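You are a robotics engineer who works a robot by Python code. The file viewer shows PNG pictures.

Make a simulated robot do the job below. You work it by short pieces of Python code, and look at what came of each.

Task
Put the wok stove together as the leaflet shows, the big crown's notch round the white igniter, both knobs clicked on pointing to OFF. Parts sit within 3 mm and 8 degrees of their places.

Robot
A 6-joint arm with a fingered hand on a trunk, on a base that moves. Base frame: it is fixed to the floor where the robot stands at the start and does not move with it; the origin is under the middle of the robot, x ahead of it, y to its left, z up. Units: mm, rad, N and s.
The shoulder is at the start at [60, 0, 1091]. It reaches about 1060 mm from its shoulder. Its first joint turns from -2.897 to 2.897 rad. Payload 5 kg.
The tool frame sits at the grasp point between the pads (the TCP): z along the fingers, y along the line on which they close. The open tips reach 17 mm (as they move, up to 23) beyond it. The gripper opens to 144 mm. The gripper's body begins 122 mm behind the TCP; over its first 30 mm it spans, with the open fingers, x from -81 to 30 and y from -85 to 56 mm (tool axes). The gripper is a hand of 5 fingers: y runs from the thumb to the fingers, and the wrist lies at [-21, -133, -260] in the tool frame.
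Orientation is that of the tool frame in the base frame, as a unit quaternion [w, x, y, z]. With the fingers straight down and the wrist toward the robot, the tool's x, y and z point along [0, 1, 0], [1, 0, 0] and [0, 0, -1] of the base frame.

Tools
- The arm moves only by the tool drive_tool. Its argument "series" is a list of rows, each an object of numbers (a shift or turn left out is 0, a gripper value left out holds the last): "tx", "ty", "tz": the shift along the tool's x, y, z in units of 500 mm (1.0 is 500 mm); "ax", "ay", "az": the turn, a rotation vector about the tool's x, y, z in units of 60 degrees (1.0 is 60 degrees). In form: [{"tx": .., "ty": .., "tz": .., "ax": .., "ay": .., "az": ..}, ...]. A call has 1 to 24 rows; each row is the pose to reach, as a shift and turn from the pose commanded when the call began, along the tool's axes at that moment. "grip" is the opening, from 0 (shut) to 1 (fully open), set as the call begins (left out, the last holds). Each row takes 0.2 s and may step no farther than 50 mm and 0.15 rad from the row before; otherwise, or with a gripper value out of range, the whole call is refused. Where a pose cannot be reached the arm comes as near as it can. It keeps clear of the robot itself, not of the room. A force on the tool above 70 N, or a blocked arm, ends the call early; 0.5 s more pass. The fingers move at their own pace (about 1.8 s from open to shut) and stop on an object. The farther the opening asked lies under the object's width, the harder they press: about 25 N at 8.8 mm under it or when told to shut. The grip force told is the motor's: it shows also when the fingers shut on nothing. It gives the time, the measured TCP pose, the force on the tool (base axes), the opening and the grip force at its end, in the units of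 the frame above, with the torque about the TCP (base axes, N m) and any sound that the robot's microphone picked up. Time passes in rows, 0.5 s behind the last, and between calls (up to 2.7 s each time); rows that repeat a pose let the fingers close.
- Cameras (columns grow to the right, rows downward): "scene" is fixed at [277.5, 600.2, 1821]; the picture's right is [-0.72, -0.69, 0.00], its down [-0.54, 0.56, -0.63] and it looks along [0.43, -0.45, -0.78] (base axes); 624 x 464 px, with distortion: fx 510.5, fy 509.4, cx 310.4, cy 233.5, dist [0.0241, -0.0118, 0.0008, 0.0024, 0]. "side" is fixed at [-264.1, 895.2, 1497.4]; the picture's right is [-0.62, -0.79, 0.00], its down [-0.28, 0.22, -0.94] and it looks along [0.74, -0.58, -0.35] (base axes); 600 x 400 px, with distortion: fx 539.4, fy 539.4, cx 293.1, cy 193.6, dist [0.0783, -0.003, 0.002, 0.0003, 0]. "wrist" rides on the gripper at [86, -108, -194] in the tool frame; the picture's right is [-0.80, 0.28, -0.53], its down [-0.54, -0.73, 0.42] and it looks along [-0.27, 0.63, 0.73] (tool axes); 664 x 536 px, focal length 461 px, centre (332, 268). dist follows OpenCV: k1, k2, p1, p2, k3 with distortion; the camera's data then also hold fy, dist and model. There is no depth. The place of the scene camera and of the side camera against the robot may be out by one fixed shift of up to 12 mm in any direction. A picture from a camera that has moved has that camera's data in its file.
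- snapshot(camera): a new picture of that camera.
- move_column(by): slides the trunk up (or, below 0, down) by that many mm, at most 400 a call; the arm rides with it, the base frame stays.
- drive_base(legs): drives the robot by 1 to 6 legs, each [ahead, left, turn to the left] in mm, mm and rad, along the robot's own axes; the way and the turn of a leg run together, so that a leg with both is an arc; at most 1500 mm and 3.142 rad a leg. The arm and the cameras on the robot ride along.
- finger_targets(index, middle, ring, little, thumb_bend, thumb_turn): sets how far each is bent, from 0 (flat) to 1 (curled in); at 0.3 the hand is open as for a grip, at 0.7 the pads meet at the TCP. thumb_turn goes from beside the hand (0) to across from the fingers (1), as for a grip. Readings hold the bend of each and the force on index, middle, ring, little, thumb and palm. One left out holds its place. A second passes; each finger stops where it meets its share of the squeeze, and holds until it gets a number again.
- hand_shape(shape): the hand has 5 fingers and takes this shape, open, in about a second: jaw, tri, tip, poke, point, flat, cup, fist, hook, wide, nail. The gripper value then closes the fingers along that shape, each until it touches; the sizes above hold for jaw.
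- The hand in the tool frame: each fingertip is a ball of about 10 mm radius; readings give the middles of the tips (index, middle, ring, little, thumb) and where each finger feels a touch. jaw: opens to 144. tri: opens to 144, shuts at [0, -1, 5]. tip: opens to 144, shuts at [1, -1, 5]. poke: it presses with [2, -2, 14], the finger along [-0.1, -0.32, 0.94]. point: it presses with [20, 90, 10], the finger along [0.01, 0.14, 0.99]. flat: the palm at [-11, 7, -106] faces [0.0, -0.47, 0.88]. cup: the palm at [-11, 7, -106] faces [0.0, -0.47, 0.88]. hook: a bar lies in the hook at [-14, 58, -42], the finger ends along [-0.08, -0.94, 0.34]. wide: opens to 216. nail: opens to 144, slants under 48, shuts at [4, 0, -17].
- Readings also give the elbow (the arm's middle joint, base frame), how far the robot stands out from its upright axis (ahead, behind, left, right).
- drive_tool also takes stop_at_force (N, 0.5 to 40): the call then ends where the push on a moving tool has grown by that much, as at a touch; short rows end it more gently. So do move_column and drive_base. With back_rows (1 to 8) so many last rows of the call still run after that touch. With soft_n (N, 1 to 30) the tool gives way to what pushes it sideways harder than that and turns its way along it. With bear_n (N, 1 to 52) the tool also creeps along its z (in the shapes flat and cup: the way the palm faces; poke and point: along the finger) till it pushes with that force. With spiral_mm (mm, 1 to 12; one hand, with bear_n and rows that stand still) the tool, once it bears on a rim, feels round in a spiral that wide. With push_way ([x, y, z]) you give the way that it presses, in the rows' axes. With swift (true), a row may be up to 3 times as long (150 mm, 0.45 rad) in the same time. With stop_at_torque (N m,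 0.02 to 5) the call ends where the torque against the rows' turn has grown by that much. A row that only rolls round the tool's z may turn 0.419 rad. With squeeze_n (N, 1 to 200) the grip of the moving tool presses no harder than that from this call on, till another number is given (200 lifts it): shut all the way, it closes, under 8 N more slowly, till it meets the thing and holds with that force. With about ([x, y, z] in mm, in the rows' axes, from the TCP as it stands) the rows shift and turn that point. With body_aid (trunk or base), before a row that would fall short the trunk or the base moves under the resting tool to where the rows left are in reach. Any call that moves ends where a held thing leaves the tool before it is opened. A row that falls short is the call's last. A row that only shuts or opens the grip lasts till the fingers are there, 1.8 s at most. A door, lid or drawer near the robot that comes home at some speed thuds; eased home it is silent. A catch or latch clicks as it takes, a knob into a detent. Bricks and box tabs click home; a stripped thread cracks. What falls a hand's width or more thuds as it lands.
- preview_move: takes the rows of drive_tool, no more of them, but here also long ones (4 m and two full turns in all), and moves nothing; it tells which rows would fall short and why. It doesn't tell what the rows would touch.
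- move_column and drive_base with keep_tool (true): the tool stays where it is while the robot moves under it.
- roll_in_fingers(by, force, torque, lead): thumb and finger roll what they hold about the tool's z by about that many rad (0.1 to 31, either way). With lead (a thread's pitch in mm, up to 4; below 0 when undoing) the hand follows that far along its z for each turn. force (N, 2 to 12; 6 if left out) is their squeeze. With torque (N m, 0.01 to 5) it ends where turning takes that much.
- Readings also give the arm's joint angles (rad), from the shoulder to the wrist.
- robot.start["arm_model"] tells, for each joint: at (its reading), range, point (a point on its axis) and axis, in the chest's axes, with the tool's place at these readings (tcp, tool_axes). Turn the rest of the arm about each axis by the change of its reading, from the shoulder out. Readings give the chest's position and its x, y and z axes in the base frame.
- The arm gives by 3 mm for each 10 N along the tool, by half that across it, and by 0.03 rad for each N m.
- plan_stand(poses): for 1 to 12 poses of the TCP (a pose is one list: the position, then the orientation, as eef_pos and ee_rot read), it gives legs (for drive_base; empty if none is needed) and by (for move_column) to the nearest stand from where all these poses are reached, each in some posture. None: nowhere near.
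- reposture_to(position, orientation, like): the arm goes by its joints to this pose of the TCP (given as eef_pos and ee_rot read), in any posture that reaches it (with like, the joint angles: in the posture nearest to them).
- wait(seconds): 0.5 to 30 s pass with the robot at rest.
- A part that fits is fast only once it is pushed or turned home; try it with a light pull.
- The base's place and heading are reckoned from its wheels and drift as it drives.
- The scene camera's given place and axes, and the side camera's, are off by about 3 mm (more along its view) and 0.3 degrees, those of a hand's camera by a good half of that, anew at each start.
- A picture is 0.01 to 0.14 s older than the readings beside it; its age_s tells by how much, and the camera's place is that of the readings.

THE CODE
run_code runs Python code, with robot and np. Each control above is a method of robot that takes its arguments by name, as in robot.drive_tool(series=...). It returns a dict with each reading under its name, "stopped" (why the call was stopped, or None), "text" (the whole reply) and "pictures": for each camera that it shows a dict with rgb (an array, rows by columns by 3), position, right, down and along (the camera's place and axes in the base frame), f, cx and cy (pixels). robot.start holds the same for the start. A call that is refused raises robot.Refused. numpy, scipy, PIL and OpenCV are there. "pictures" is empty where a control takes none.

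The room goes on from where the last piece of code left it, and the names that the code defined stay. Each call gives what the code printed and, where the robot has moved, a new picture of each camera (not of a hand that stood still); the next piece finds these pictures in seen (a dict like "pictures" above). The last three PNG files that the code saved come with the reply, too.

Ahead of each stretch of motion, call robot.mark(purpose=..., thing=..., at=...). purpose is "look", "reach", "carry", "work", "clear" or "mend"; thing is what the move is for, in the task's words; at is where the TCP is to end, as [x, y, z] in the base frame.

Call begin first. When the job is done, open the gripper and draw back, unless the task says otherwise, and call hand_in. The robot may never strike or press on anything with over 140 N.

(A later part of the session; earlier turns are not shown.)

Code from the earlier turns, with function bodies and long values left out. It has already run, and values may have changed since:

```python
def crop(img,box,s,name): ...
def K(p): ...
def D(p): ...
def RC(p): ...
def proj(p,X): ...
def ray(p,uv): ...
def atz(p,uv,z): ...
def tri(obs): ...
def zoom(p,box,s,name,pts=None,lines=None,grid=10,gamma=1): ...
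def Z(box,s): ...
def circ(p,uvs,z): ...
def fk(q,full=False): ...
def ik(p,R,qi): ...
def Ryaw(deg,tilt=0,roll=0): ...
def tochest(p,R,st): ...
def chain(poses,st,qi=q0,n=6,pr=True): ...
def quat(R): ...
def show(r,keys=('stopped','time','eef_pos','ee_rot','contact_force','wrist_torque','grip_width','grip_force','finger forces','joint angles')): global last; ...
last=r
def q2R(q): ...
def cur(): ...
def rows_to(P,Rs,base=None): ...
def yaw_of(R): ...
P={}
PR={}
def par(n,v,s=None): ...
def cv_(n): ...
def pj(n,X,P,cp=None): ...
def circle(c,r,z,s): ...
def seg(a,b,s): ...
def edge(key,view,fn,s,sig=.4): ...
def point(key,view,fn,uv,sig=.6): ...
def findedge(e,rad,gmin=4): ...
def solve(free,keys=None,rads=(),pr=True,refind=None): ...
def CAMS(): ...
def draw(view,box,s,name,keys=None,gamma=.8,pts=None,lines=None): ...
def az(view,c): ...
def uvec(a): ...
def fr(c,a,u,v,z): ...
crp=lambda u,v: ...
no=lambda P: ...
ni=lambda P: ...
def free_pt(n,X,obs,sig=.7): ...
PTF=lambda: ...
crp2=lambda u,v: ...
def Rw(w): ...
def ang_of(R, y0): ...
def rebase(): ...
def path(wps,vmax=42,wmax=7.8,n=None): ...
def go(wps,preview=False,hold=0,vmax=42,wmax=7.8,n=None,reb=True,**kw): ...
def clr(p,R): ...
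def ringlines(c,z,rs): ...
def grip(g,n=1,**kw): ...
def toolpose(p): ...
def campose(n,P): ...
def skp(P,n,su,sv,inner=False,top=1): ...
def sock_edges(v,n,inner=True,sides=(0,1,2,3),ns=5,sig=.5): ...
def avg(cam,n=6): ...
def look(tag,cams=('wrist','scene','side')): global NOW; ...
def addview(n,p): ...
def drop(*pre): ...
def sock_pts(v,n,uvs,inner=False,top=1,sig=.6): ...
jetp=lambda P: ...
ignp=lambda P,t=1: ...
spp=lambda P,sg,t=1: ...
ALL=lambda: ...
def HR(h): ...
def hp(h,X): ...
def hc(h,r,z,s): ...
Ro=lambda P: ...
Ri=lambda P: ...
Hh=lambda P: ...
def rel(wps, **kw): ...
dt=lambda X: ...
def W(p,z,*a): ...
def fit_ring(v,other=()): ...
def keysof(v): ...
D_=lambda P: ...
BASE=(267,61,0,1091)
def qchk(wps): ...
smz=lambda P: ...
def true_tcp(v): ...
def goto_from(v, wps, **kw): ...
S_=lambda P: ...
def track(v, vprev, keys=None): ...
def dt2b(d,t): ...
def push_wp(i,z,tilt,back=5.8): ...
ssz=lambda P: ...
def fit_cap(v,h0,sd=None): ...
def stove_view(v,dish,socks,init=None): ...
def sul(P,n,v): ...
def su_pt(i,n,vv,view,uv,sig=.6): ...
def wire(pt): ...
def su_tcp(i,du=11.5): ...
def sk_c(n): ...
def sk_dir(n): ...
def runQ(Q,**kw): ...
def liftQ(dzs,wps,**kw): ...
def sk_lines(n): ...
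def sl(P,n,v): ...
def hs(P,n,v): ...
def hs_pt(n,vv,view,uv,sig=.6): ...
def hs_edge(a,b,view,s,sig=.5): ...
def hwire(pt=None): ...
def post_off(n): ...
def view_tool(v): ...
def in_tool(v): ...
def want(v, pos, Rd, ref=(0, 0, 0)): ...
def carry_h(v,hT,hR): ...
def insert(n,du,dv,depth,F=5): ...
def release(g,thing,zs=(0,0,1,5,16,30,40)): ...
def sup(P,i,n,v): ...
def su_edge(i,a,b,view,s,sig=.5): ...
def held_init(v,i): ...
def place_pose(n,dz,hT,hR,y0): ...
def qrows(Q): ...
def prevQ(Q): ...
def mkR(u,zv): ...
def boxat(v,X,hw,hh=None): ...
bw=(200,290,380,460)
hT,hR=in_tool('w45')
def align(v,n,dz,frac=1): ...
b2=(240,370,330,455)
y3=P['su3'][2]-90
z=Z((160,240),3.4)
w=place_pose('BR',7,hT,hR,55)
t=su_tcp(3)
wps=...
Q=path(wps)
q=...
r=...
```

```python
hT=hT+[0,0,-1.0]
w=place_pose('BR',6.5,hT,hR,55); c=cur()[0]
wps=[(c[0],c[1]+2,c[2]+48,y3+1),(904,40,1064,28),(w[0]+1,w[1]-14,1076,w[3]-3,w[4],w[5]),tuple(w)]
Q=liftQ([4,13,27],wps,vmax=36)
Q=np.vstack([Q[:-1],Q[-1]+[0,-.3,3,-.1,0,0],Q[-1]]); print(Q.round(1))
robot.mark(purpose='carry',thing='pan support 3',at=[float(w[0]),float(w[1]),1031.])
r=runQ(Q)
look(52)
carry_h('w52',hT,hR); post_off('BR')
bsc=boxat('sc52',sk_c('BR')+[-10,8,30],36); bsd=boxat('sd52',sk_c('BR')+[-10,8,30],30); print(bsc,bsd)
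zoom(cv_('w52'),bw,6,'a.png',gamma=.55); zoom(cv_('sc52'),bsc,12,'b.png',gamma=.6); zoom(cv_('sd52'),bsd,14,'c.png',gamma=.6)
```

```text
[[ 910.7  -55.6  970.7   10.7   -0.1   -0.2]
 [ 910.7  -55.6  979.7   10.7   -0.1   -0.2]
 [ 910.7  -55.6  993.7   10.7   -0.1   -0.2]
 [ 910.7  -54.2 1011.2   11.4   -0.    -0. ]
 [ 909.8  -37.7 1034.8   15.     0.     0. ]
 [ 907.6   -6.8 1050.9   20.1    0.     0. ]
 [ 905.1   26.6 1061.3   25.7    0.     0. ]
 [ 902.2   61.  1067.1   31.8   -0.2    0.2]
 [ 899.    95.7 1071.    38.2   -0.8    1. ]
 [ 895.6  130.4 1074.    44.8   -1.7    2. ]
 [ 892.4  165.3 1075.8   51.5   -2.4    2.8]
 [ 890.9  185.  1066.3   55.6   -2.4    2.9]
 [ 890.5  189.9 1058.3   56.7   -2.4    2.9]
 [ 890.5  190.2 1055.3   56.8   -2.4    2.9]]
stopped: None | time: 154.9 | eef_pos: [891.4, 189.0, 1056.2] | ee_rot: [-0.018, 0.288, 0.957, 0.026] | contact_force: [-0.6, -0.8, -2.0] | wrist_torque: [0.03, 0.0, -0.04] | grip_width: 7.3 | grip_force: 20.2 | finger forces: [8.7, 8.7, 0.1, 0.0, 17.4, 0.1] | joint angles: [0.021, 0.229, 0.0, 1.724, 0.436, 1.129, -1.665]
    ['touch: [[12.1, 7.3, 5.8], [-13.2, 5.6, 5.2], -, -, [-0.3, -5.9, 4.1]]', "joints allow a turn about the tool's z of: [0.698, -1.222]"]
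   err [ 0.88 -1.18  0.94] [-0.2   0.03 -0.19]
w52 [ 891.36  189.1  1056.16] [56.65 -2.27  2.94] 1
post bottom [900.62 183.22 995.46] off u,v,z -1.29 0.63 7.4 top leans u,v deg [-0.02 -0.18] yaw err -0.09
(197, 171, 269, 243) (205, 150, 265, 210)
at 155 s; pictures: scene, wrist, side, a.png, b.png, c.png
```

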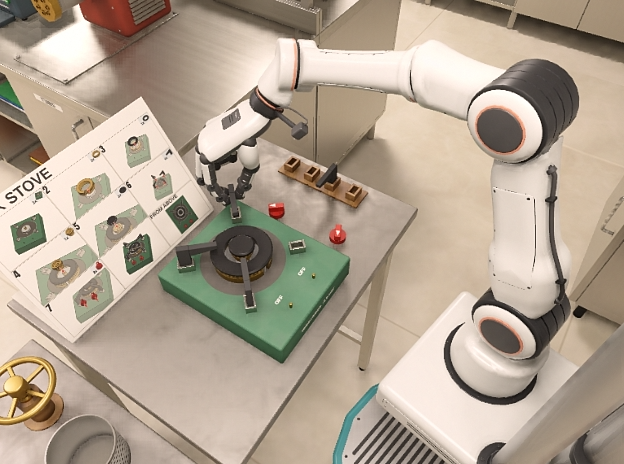

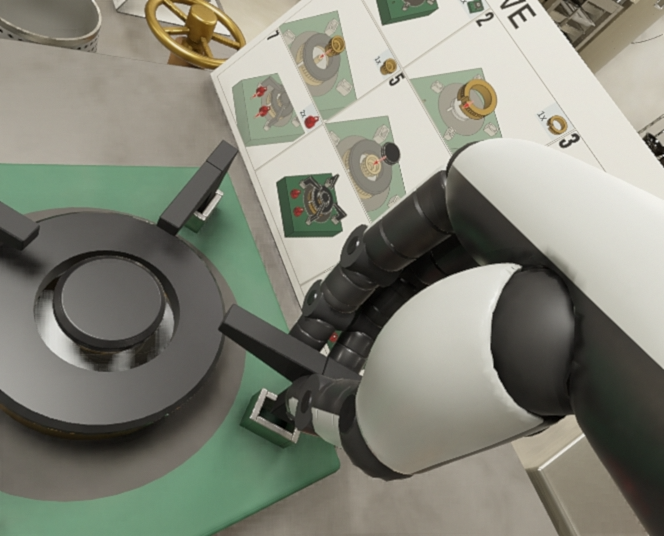

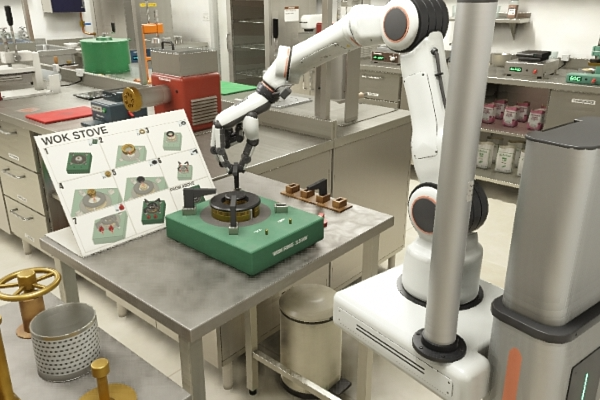

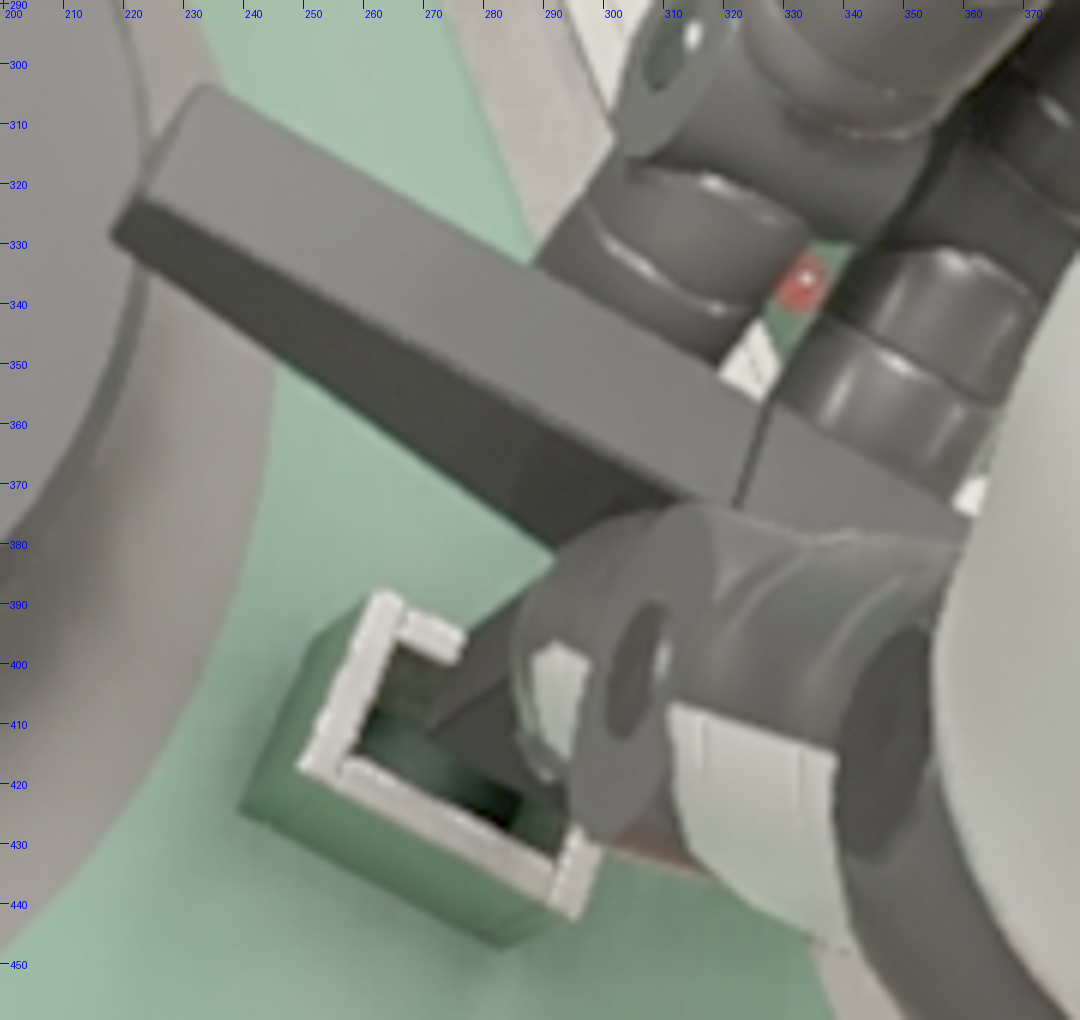

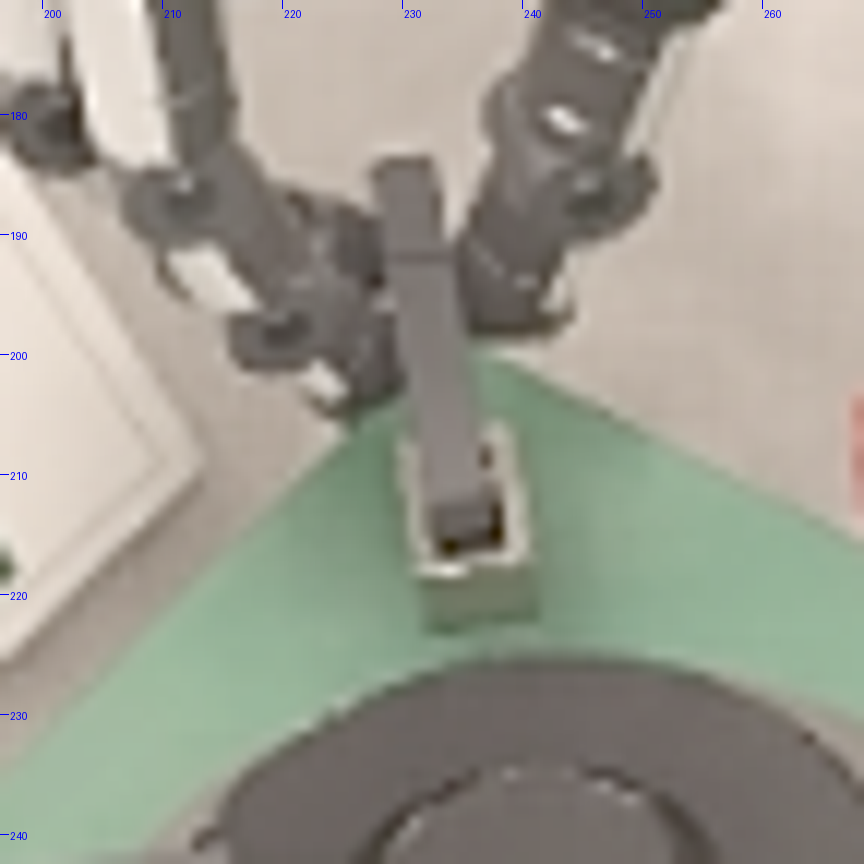

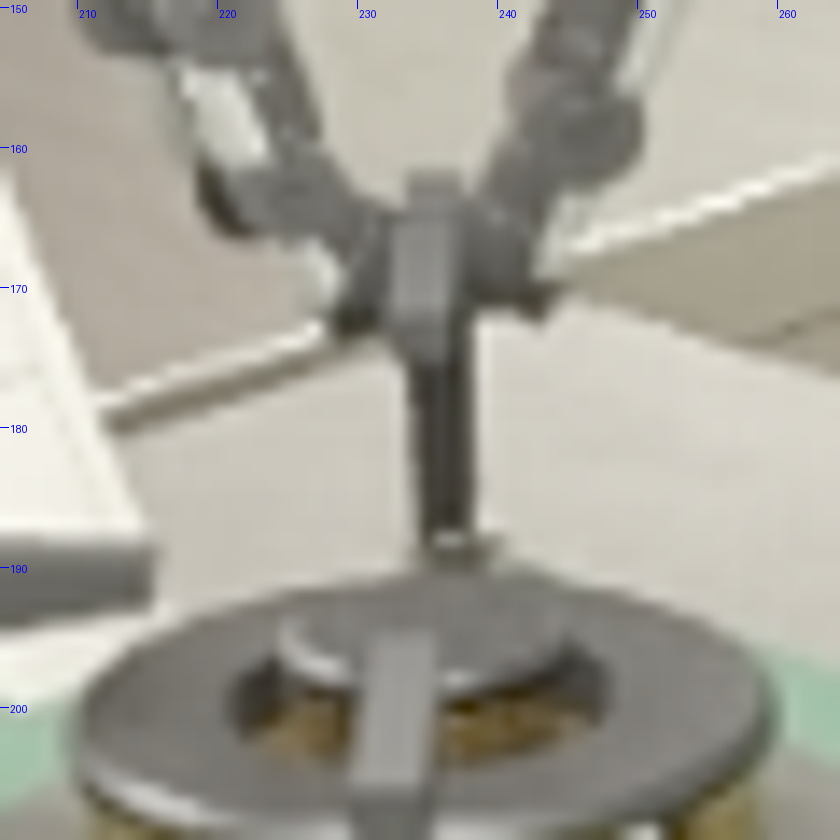

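```python
z=Z(bw[:2],6)
sock_pts('w52','BR',[z(297,766),z(575,920),z(380,586)],sig=.6)
sock_pts('w52','BR',[z(352,750),z(555,865),z(398,636)],inner=True,sig=.6)
stove_view('w52',np.r_[np.linspace(70,135,12)+180,np.linspace(215,260,5)-180],[])
sock_edges('w52','BR',inner=True,sides=(2,1),ns=4)
solve(['w52_t','w52_r'],keys=keysof('w52'),rads=(1.2,)); print(true_tcp('w52'))
drop('h_'); carry_h('w52',hT,hR); PR['h']=(P['h'].copy(),np.array([2,2,1.5,2,2,2]))
hs_pt('tip',-1,'w52',z(203,81)); hs_pt('tip',1,'w52',z(141,192)); hs_pt('tipb',1,'w52',z(107,236)); hs_pt('seam',-1,'w52',z(770,402)); hs_pt('fb',1,'w52',z(424,735),.6); hs_pt('fb',-1,'w52',z(467,630),.8)
z=Z(bsd[:2],14); hs_pt('fb',1,'sd52',z(474,537),.6); hs_pt('fb',-1,'sd52',z(420,537),.6); hs_pt('back',-1,'sd52',z(408,172),.6); hs_pt('back',1,'sd52',z(464,172),.6)
z=Z(bsc[:2],12); hs_pt('back',-1,'sc52',z(371,160),.6); hs_pt('back',1,'sc52',z(434,155),.6)
solve(['h'],keys=['h_'])
hs_edge(('seam',-1),('tip',-1),'w52',np.linspace(.05,.9,7)); hs_edge(('root',1),('tipb',1),'w52',np.linspace(.25,.9,6)); hs_edge(('seam',1),('tip',1),'w52',np.linspace(.2,.9,6)); hs_edge(('fb',-1),('root',-1),'w52',np.linspace(.05,.3,4)); hs_edge(('fb',1),('bb',1),'w52',np.linspace(.1,.6,4))
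hs_edge(('root',1),('fb',1),'sd52',np.linspace(.25,.85,5)); hs_edge(('root',-1),('fb',-1),'sd52',np.linspace(.3,.85,5))
solve(['h'],keys=['h_'],rads=(1.5,1.2)); hT,hR=in_tool('w52'); post_off('BR')
draw('w52',bw,6,'a.png',keys=[],lines=hwire()+sk_lines('BR'),gamma=.55)
draw('sc52',bsc,12,'b.png',keys=[],lines=hwire()+sk_lines('BR'),gamma=.6)
draw('sd52',bsd,14,'c.png',keys=[],lines=hwire()+sk_lines('BR'),gamma=.6)
```

```text
{}
w52 true [ 892.24  189.39 1055.89] [ 0.88  0.29 -0.27]
{}
[ 892.31  189.38 1055.78]
h [ 901.58  183.93 1061.5    -0.7    -2.   -214.95] +- [0.3  0.31 0.55 0.33 0.32 0.38]
{}
h [ 901.42  183.83 1061.78   -0.92   -1.64 -214.83] +- [0.25 0.22 0.44 0.2  0.21 0.24]
{}
held in tool [-10.34   0.64  -6.52] axes u,z [1.   0.02 0.09] [ 0.08  0.04 -1.  ]
post bottom [903.29 182.78 996.37] off u,v,z -3.74 -0.52 8.31 top leans u,v deg [1.87 0.17] yaw err -0.22
at 155 s; pictures: a.png, b.png, c.png
```

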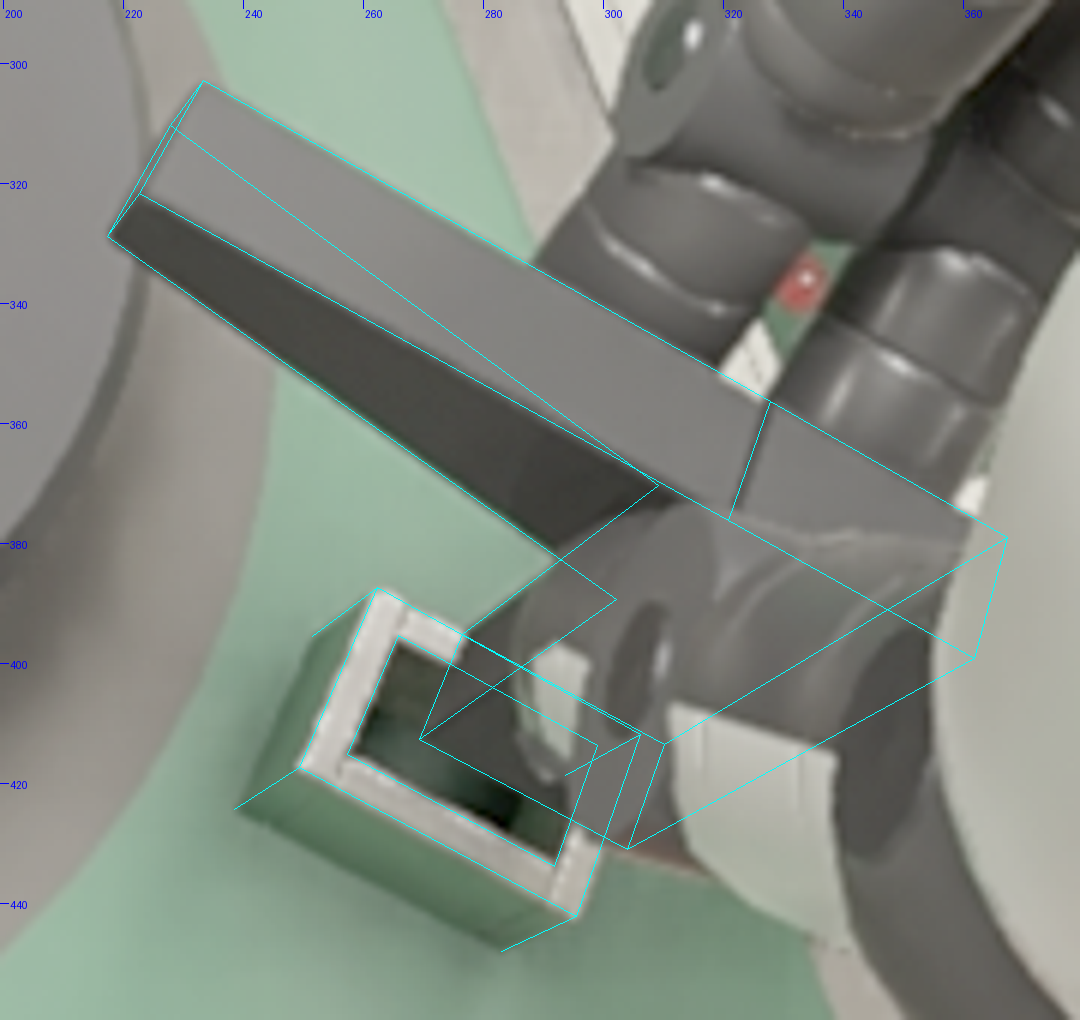

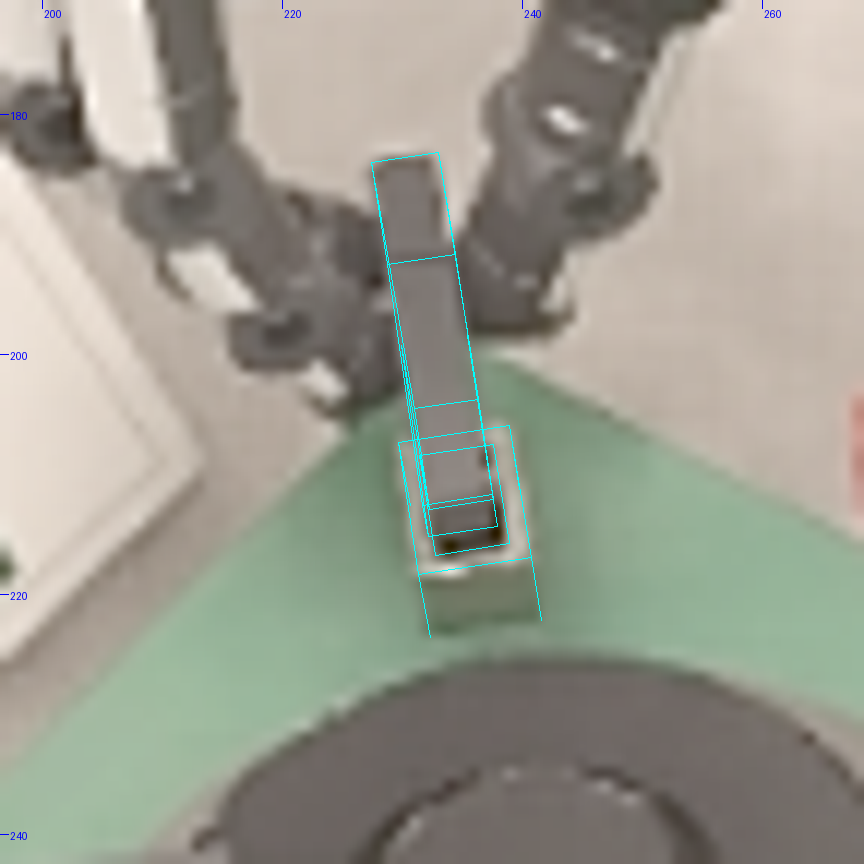

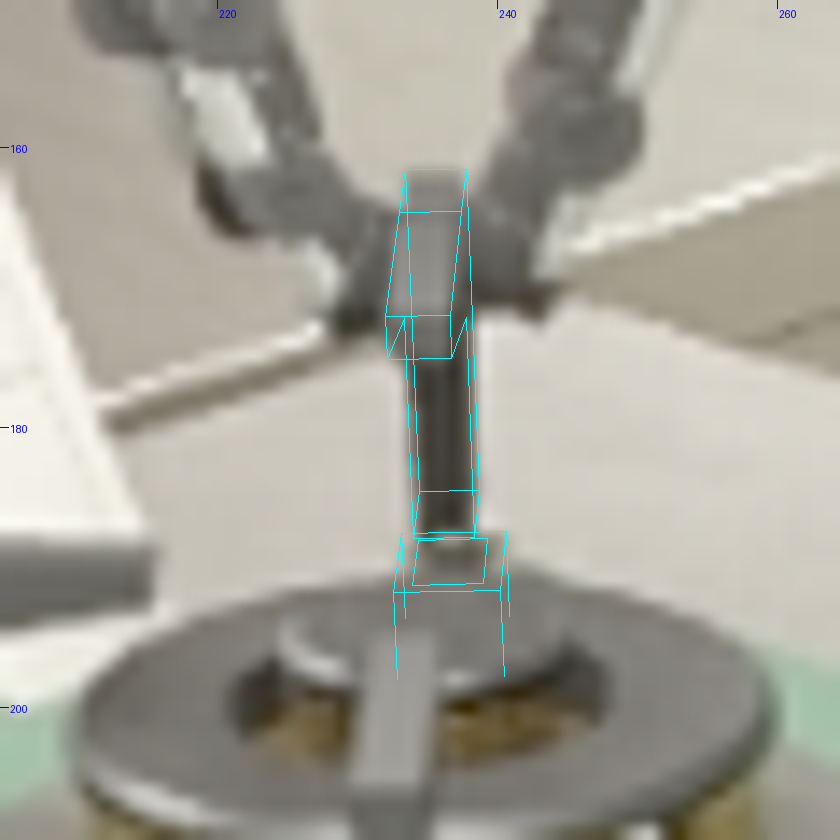

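```python
r=align('w52','BR',2,.85)
look(53)
P['w53_t'][:]=P['w52_t']; P['w53_r'][:]=P['w52_r']
stove_view('w53',np.r_[np.linspace(70,135,12)+180,np.linspace(215,260,5)-180],[])
sock_edges('w53','BR',inner=True,sides=(2,1),ns=4)
solve(['w53_t','w53_r'],keys=keysof('w53'),rads=(1.5,1.2)); print(true_tcp('w53'))
carry_h('w53',hT,hR); post_off('BR')
draw('w53',b2,11,'a.png',keys=[],lines=hwire()+sk_lines('BR'),gamma=.55); zoom(cv_('w53'),b2,11,'b.png',gamma=.55)
```

```text
[-1.94  0.85 -5.98  0.18  0.12  1.59]
stopped: None | time: 155.7 | eef_pos: [890.9, 191.9, 1050.0] | ee_rot: [-0.03, 0.287, 0.957, 0.03] | contact_force: [0.5, 0.1, -1.1] | wrist_torque: [-0.03, 0.01, 0.03] | grip_width: 7.3 | grip_force: 20.1 | finger forces: [8.5, 8.7, 0.0, 0.0, 17.4, 0.0] | joint angles: [0.024, 0.243, 0.0, 1.724, 0.449, 1.141, -1.676]
    ['touch: [[12.4, 6.1, 5.5], [-13.3, 5.5, 4.6], -, -, [0.5, -5.8, 4.6]]', "joints allow a turn about the tool's z of: [0.698, -1.222]"]
   err [ 1.44  2.05 -0.22] [ 0.06 -0.21 -0.05]
w53 [ 889.46  190.6  1049.7 ] [56.71 -2.26  4.29] 1
{}
w53 true [ 890.1   191.36 1050.69] [0.64 0.76 0.99]
{}
[ 890.06  191.08 1050.38]
post bottom [899.82 185.3  990.67] off u,v,z 0.55 -0.63 2.61 top leans u,v deg [0.46 0.17] yaw err -0.23
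at 156 s; pictures: scene, wrist, side, a.png, b.png
```

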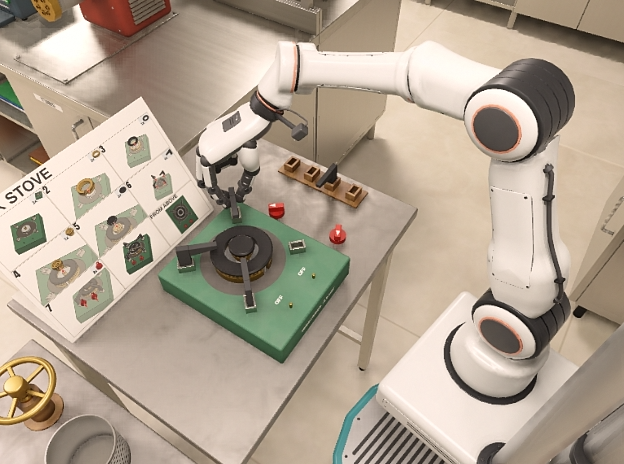

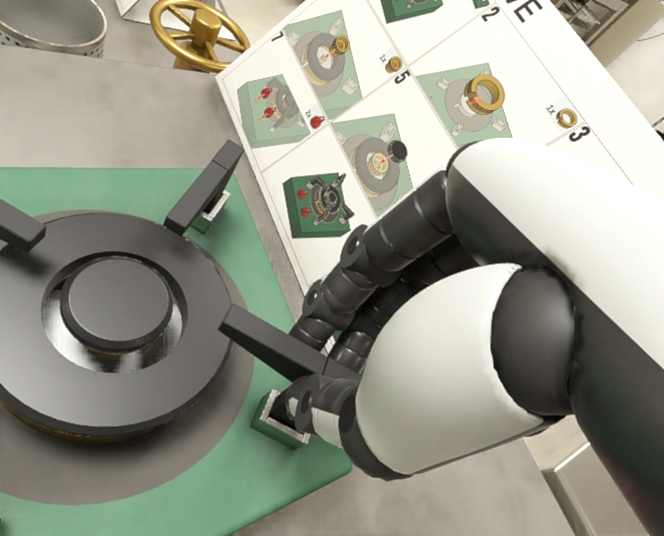

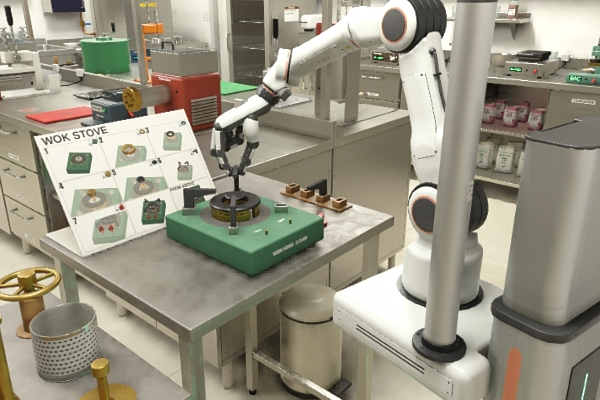

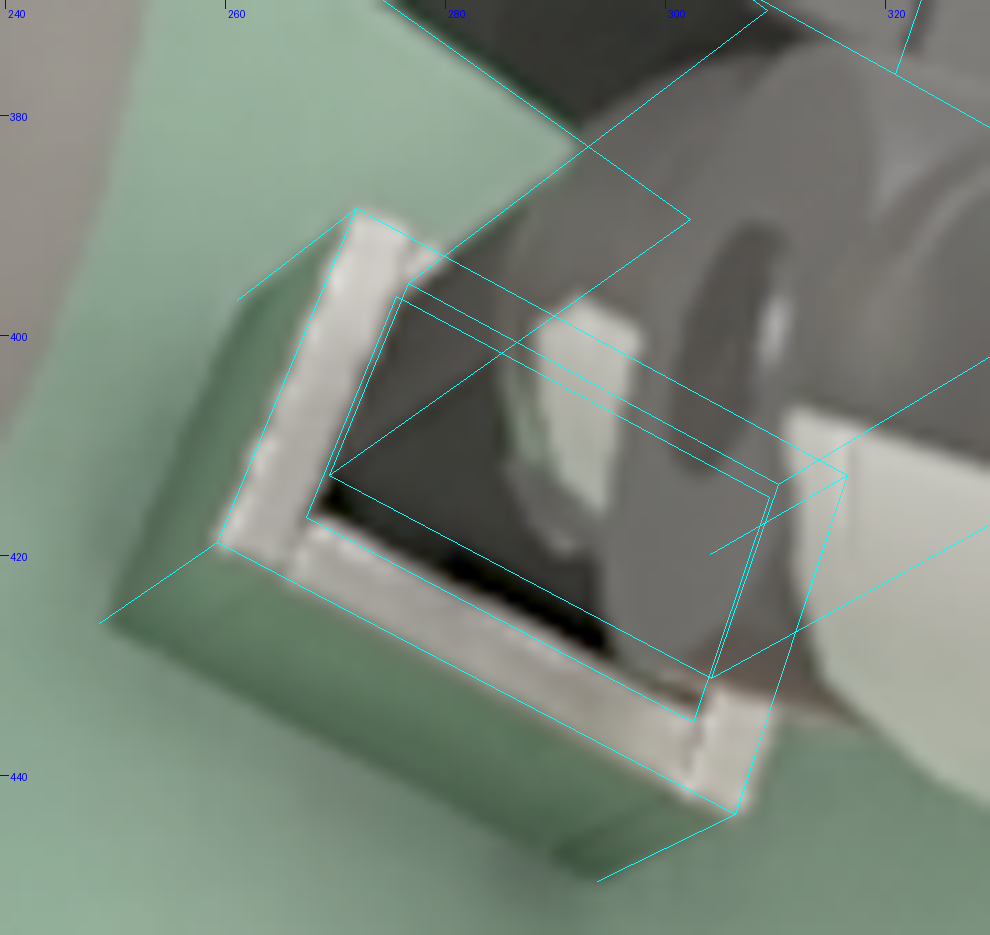

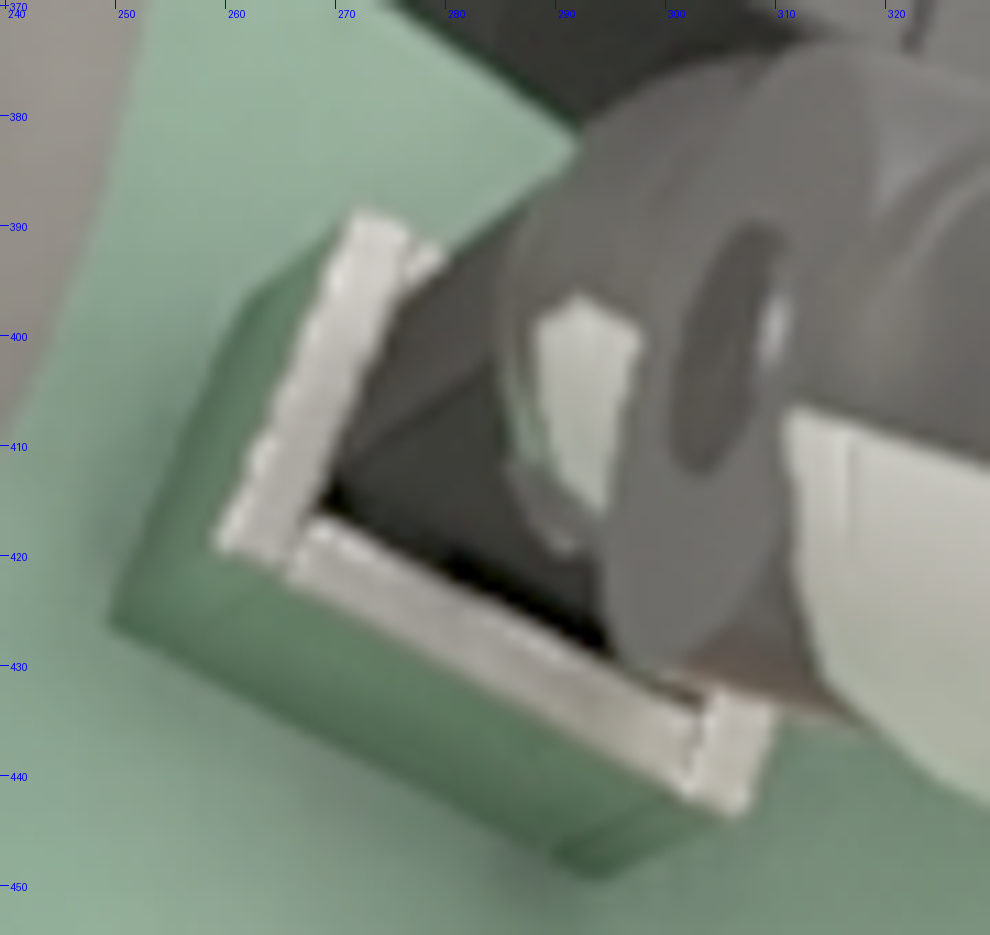

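```python
r=insert('BR',0.9,-0.5,25)
look(54)
P['w54_t'][:]=P['w53_t']; P['w54_r'][:]=P['w53_r']
carry_h('w54',hT,hR); post_off('BR')
zoom(cv_('w54'),bw,5,'a.png',gamma=.55)
```

```text
stopped: stopped in row 8: the force on the tool changed by as much as was asked; the commanded pose now lies on the row's line, as far along as the tool got | time: 157.9 | eef_pos: [890.0, 188.6, 1031.5] | ee_rot: [-0.029, 0.287, 0.957, 0.03] | contact_force: [0.6, 0.3, -1.7] | wrist_torque: [-0.02, -0.03, 0.0] | grip_width: 8.1 | grip_force: 19.7 | finger forces: [9.2, 9.6, 0.0, 0.0, 18.9, 0.0] | joint angles: [0.028, 0.258, 0.0, 1.751, 0.48, 1.107, -1.703]
    ['touch: [[12.2, 6.5, 5.9], [-12.6, 6.3, 4.9], -, -, [-1.2, -5.7, 4.1]]', "joints allow a turn about the tool's z of: [0.698, -1.222]", "stopped in row 8: the force on the tool changed by as much as was asked; the commanded pose now lies on the row's line, as far along as the tool got"]
went [ -0.9  -3.3 -18.5]
w54 [ 890.34  187.96 1030.24] [56.56 -2.29  4.23] 1
post bottom [900.76 182.63 971.22] off u,v,z -1.74 1.04 -16.84 top leans u,v deg [0.52 0.2 ] yaw err -0.39
at 158 s; pictures: scene, wrist, side, a.png
```

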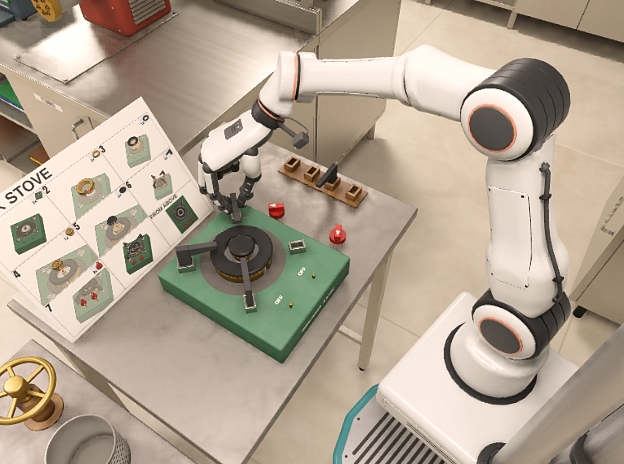

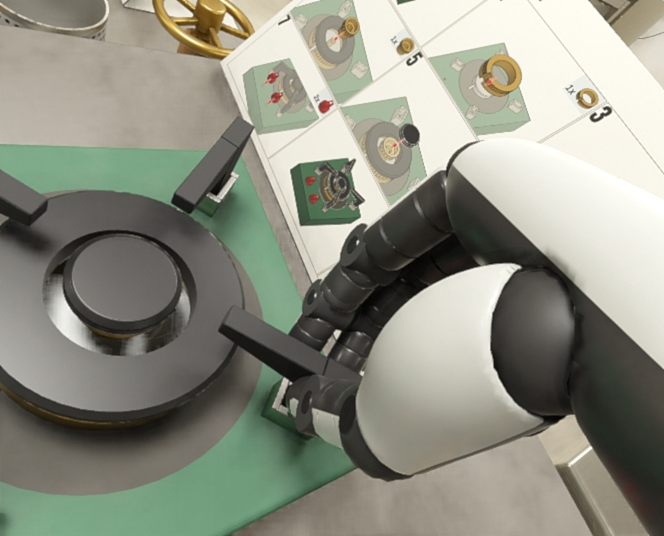

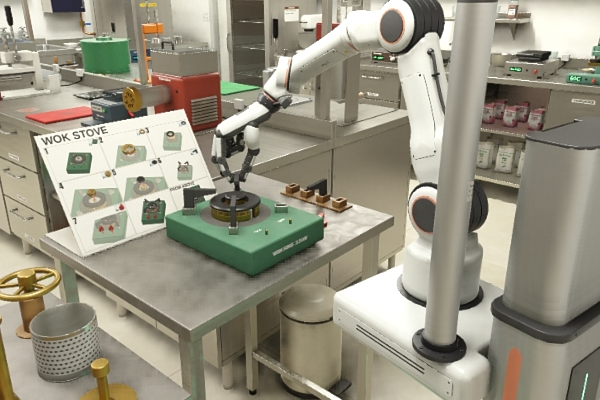

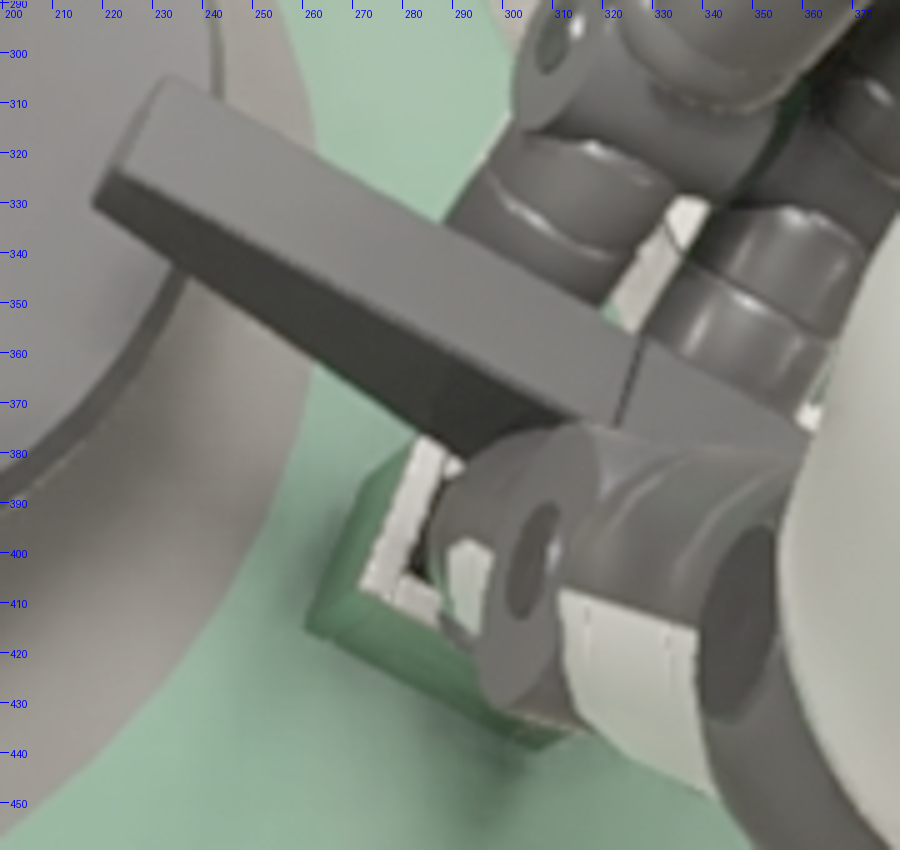

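```python
r=release(0.165,'pan support 3')
look(55)
t=su_tcp(2); y2=P['su2'][2]-90
if not r['stopped'] and r['grip_width']>20:
    robot.mark(purpose='reach',thing='pan support 4',at=[float(t[0]),float(t[1]),966.])
    wps=[(878,90,1068,39,-1,2),(t[0]+2,t[1]+18,1026,y2+3),(t[0],t[1]-1,997,y2)]
    rebase(); Q=path(wps); qrows(Q)
    r=runQ(Q)
    look(56)
    L=wire(lambda n,vv:sup(P,2,n,vv))
    zoom(cv_('w56'),(160,240,460,536),3.4,'a.png',lines=L,grid=20,gamma=.6)
zoom(cv_('w55'),(160,300,400,500),4,'b.png',gamma=.55)
```

```text
stopped: None | time: 160.6 | eef_pos: [890.3, 189.8, 1070.6] | ee_rot: [-0.029, 0.287, 0.957, 0.03] | contact_force: [0.3, -0.2, -0.1] | wrist_torque: [0.0, -0.01, -0.01] | grip_width: 24.8 | grip_force: 0.0 | finger forces: [0.0, 0.0, 0.0, 0.1, 0.0, 0.1] | joint angles: [0.026, 0.225, 0.0, 1.691, 0.41, 1.187, -1.651]
    ["joints allow a turn about the tool's z of: [3.142, -1.222]"]
   err [ 0.3  1.2 -0.9] [-0. -0. -0.]
w55 [ 889.83  189.43 1072.07] [56.68 -2.36  4.24] 1
max step 0.08 min q5 0.65 max err 0.0 end [ 0.41  0.07  0.    2.06  0.52  0.65 -1.27]
stopped: None | time: 163.4 | eef_pos: [850.6, -67.4, 999.1] | ee_rot: [-0.003, 0.636, 0.771, -0.002] | contact_force: [0.8, 0.3, -0.8] | wrist_torque: [-0.02, 0.01, 0.0] | grip_width: 24.8 | grip_force: 0.0 | finger forces: [0.1, 0.0, 0.1, 0.1, 0.0, 0.0] | joint angles: [0.415, 0.075, 0.0, 2.047, 0.503, 0.674, -1.269]
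    ["joints allow a turn about the tool's z of: [0.175, -1.571]"]
   err [-0.08 -0.7   2.1 ] [0.04 0.41 0.44]
w56 [852.4  -67.33 997.86] [10.76  0.35  0.33] 1
at 163 s; pictures: scene, wrist, side, a.png, b.png
```

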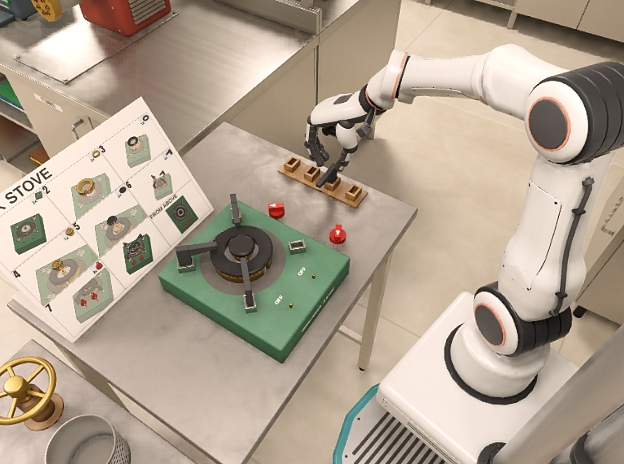

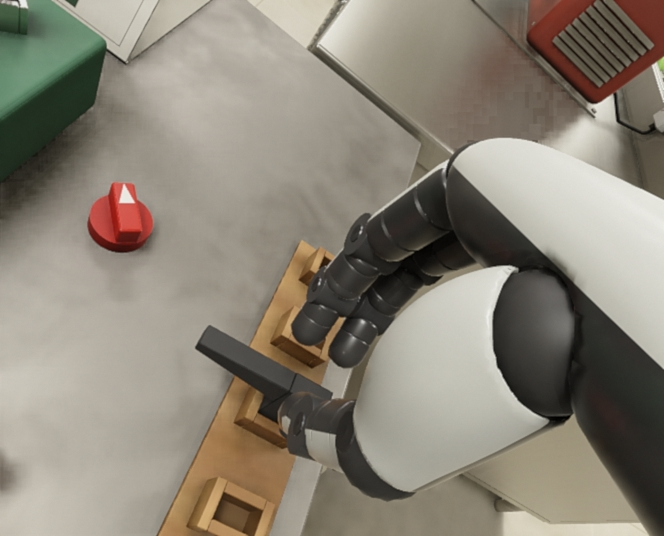

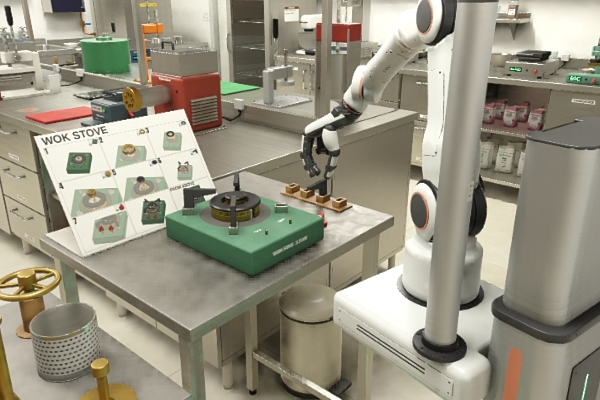

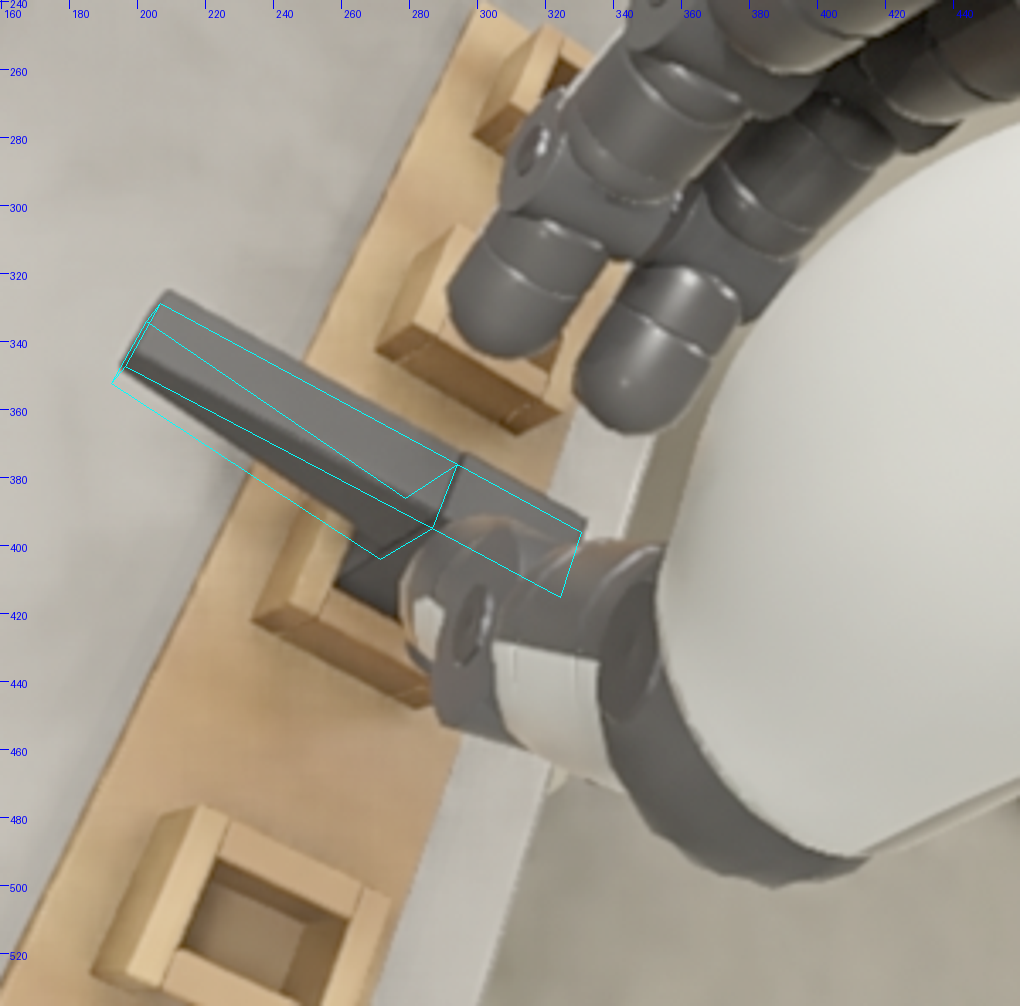

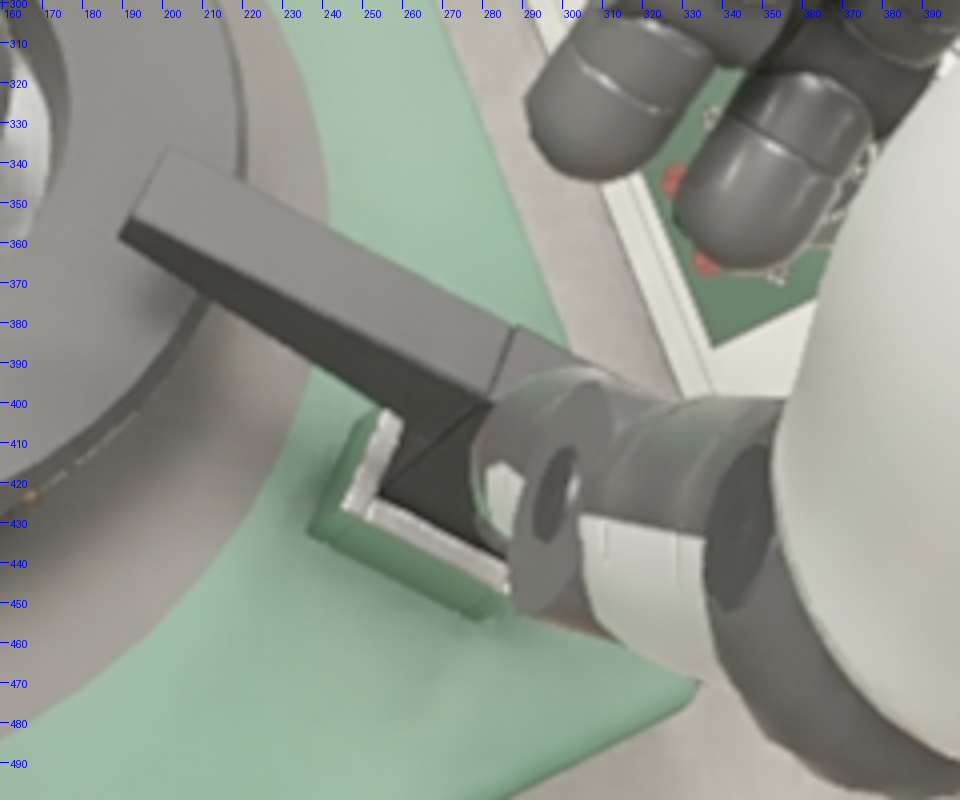

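```python
z=Z((160,240),3.4)
su_pt(2,'tip',-1,'w56',z(168,289)); su_pt(2,'tipb',1,'w56',z(120,368),.7); su_pt(2,'seam',-1,'w56',z(465,453)); su_pt(2,'back',-1,'w56',z(589,521)); su_pt(2,'seam',1,'w56',z(440,518),.9)
solve(['w56_t','w56_r'],keys=keysof('w56')); print(true_tcp('w56'),P['w56_t'],P['w56_r'],su_tcp(2))
hR=mkR((1,.015,.07),(.07,.04,-1)); hT=np.array([-10.5,.62,-5.5])
w=place_pose('FR',7,hT,hR,-34); print(w)
t=su_tcp(2)
wps=[(t[0],t[1],966,y2),(t[0]-1,t[1]+2,1012,y2-1),(810,35,1064,-10),(w[0]+6,w[1]-14,1076,w[3]+3,w[4],w[5]),tuple(w),tuple(w-[0,0,24,0,0,0])]
rebase(); Q=path(wps); qrows(Q); prevQ(Q)
q=np.array(last['joint angles'])
for ww in Q:
    q,e=ik(*tochest(ww[:3],Rw(ww),BASE),q); print(ww.round(0),q.round(2))
```

```text
{}
[850.73 -67.73 996.43] [-1.67 -0.4  -1.43] [-0.02  0.01  0.04] [850.68 -65.7    0.  ]
[ 748.9   164.85 1055.73  -33.47   -2.29    4.  ]
max step 0.46 min q5 0.6 max err 0.0 end [-0.49 -0.29  0.    2.34 -1.06  0.98  1.32]
11 rows; every row is in reach
[851. -67. 979.  11.   0.   0.] [ 0.41  0.1   0.    2.07  0.57  0.62 -1.32]
[850. -65. 988.  10.   0.   0.] [ 0.41  0.08  0.    2.07  0.54  0.62 -1.27]
[ 847.  -56. 1026.    8.    0.    0.] [ 0.38  0.    0.    2.06  0.4   0.67 -1.1 ]
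[ 834.  -24. 1046.    1.    0.    0.] [ 0.28 -0.1   0.    2.12  0.21  0.62 -0.72]
[ 820.   12. 1059.   -6.    0.    0.] [ 0.16 -0.19  0.    2.17 -0.08  0.6  -0.26]
[ 804.   49. 1066.  -12.   -0.    0.] [ 0.01 -0.26  0.    2.21 -0.39  0.65  0.19]
[ 787.   85. 1071.  -19.   -1.    1.] [-0.13 -0.32  0.    2.26 -0.63  0.74  0.56]
[ 769.  121. 1075.  -25.   -2.    3.] [-0.29 -0.35  0.    2.29 -0.83  0.86  0.87]
[ 752.  157. 1072.  -32.   -2.    4.] [-0.46 -0.34  0.    2.28 -0.99  1.03  1.14]
[ 749.  165. 1046.  -33.   -2.    4.] [-0.49 -0.3   0.    2.32 -1.04  1.01  1.27]
[ 749.  165. 1032.  -33.   -2.    4.] [-0.49 -0.29  0.    2.34 -1.06  0.98  1.32]
at 163 s; pictures: scene, wrist, side
```

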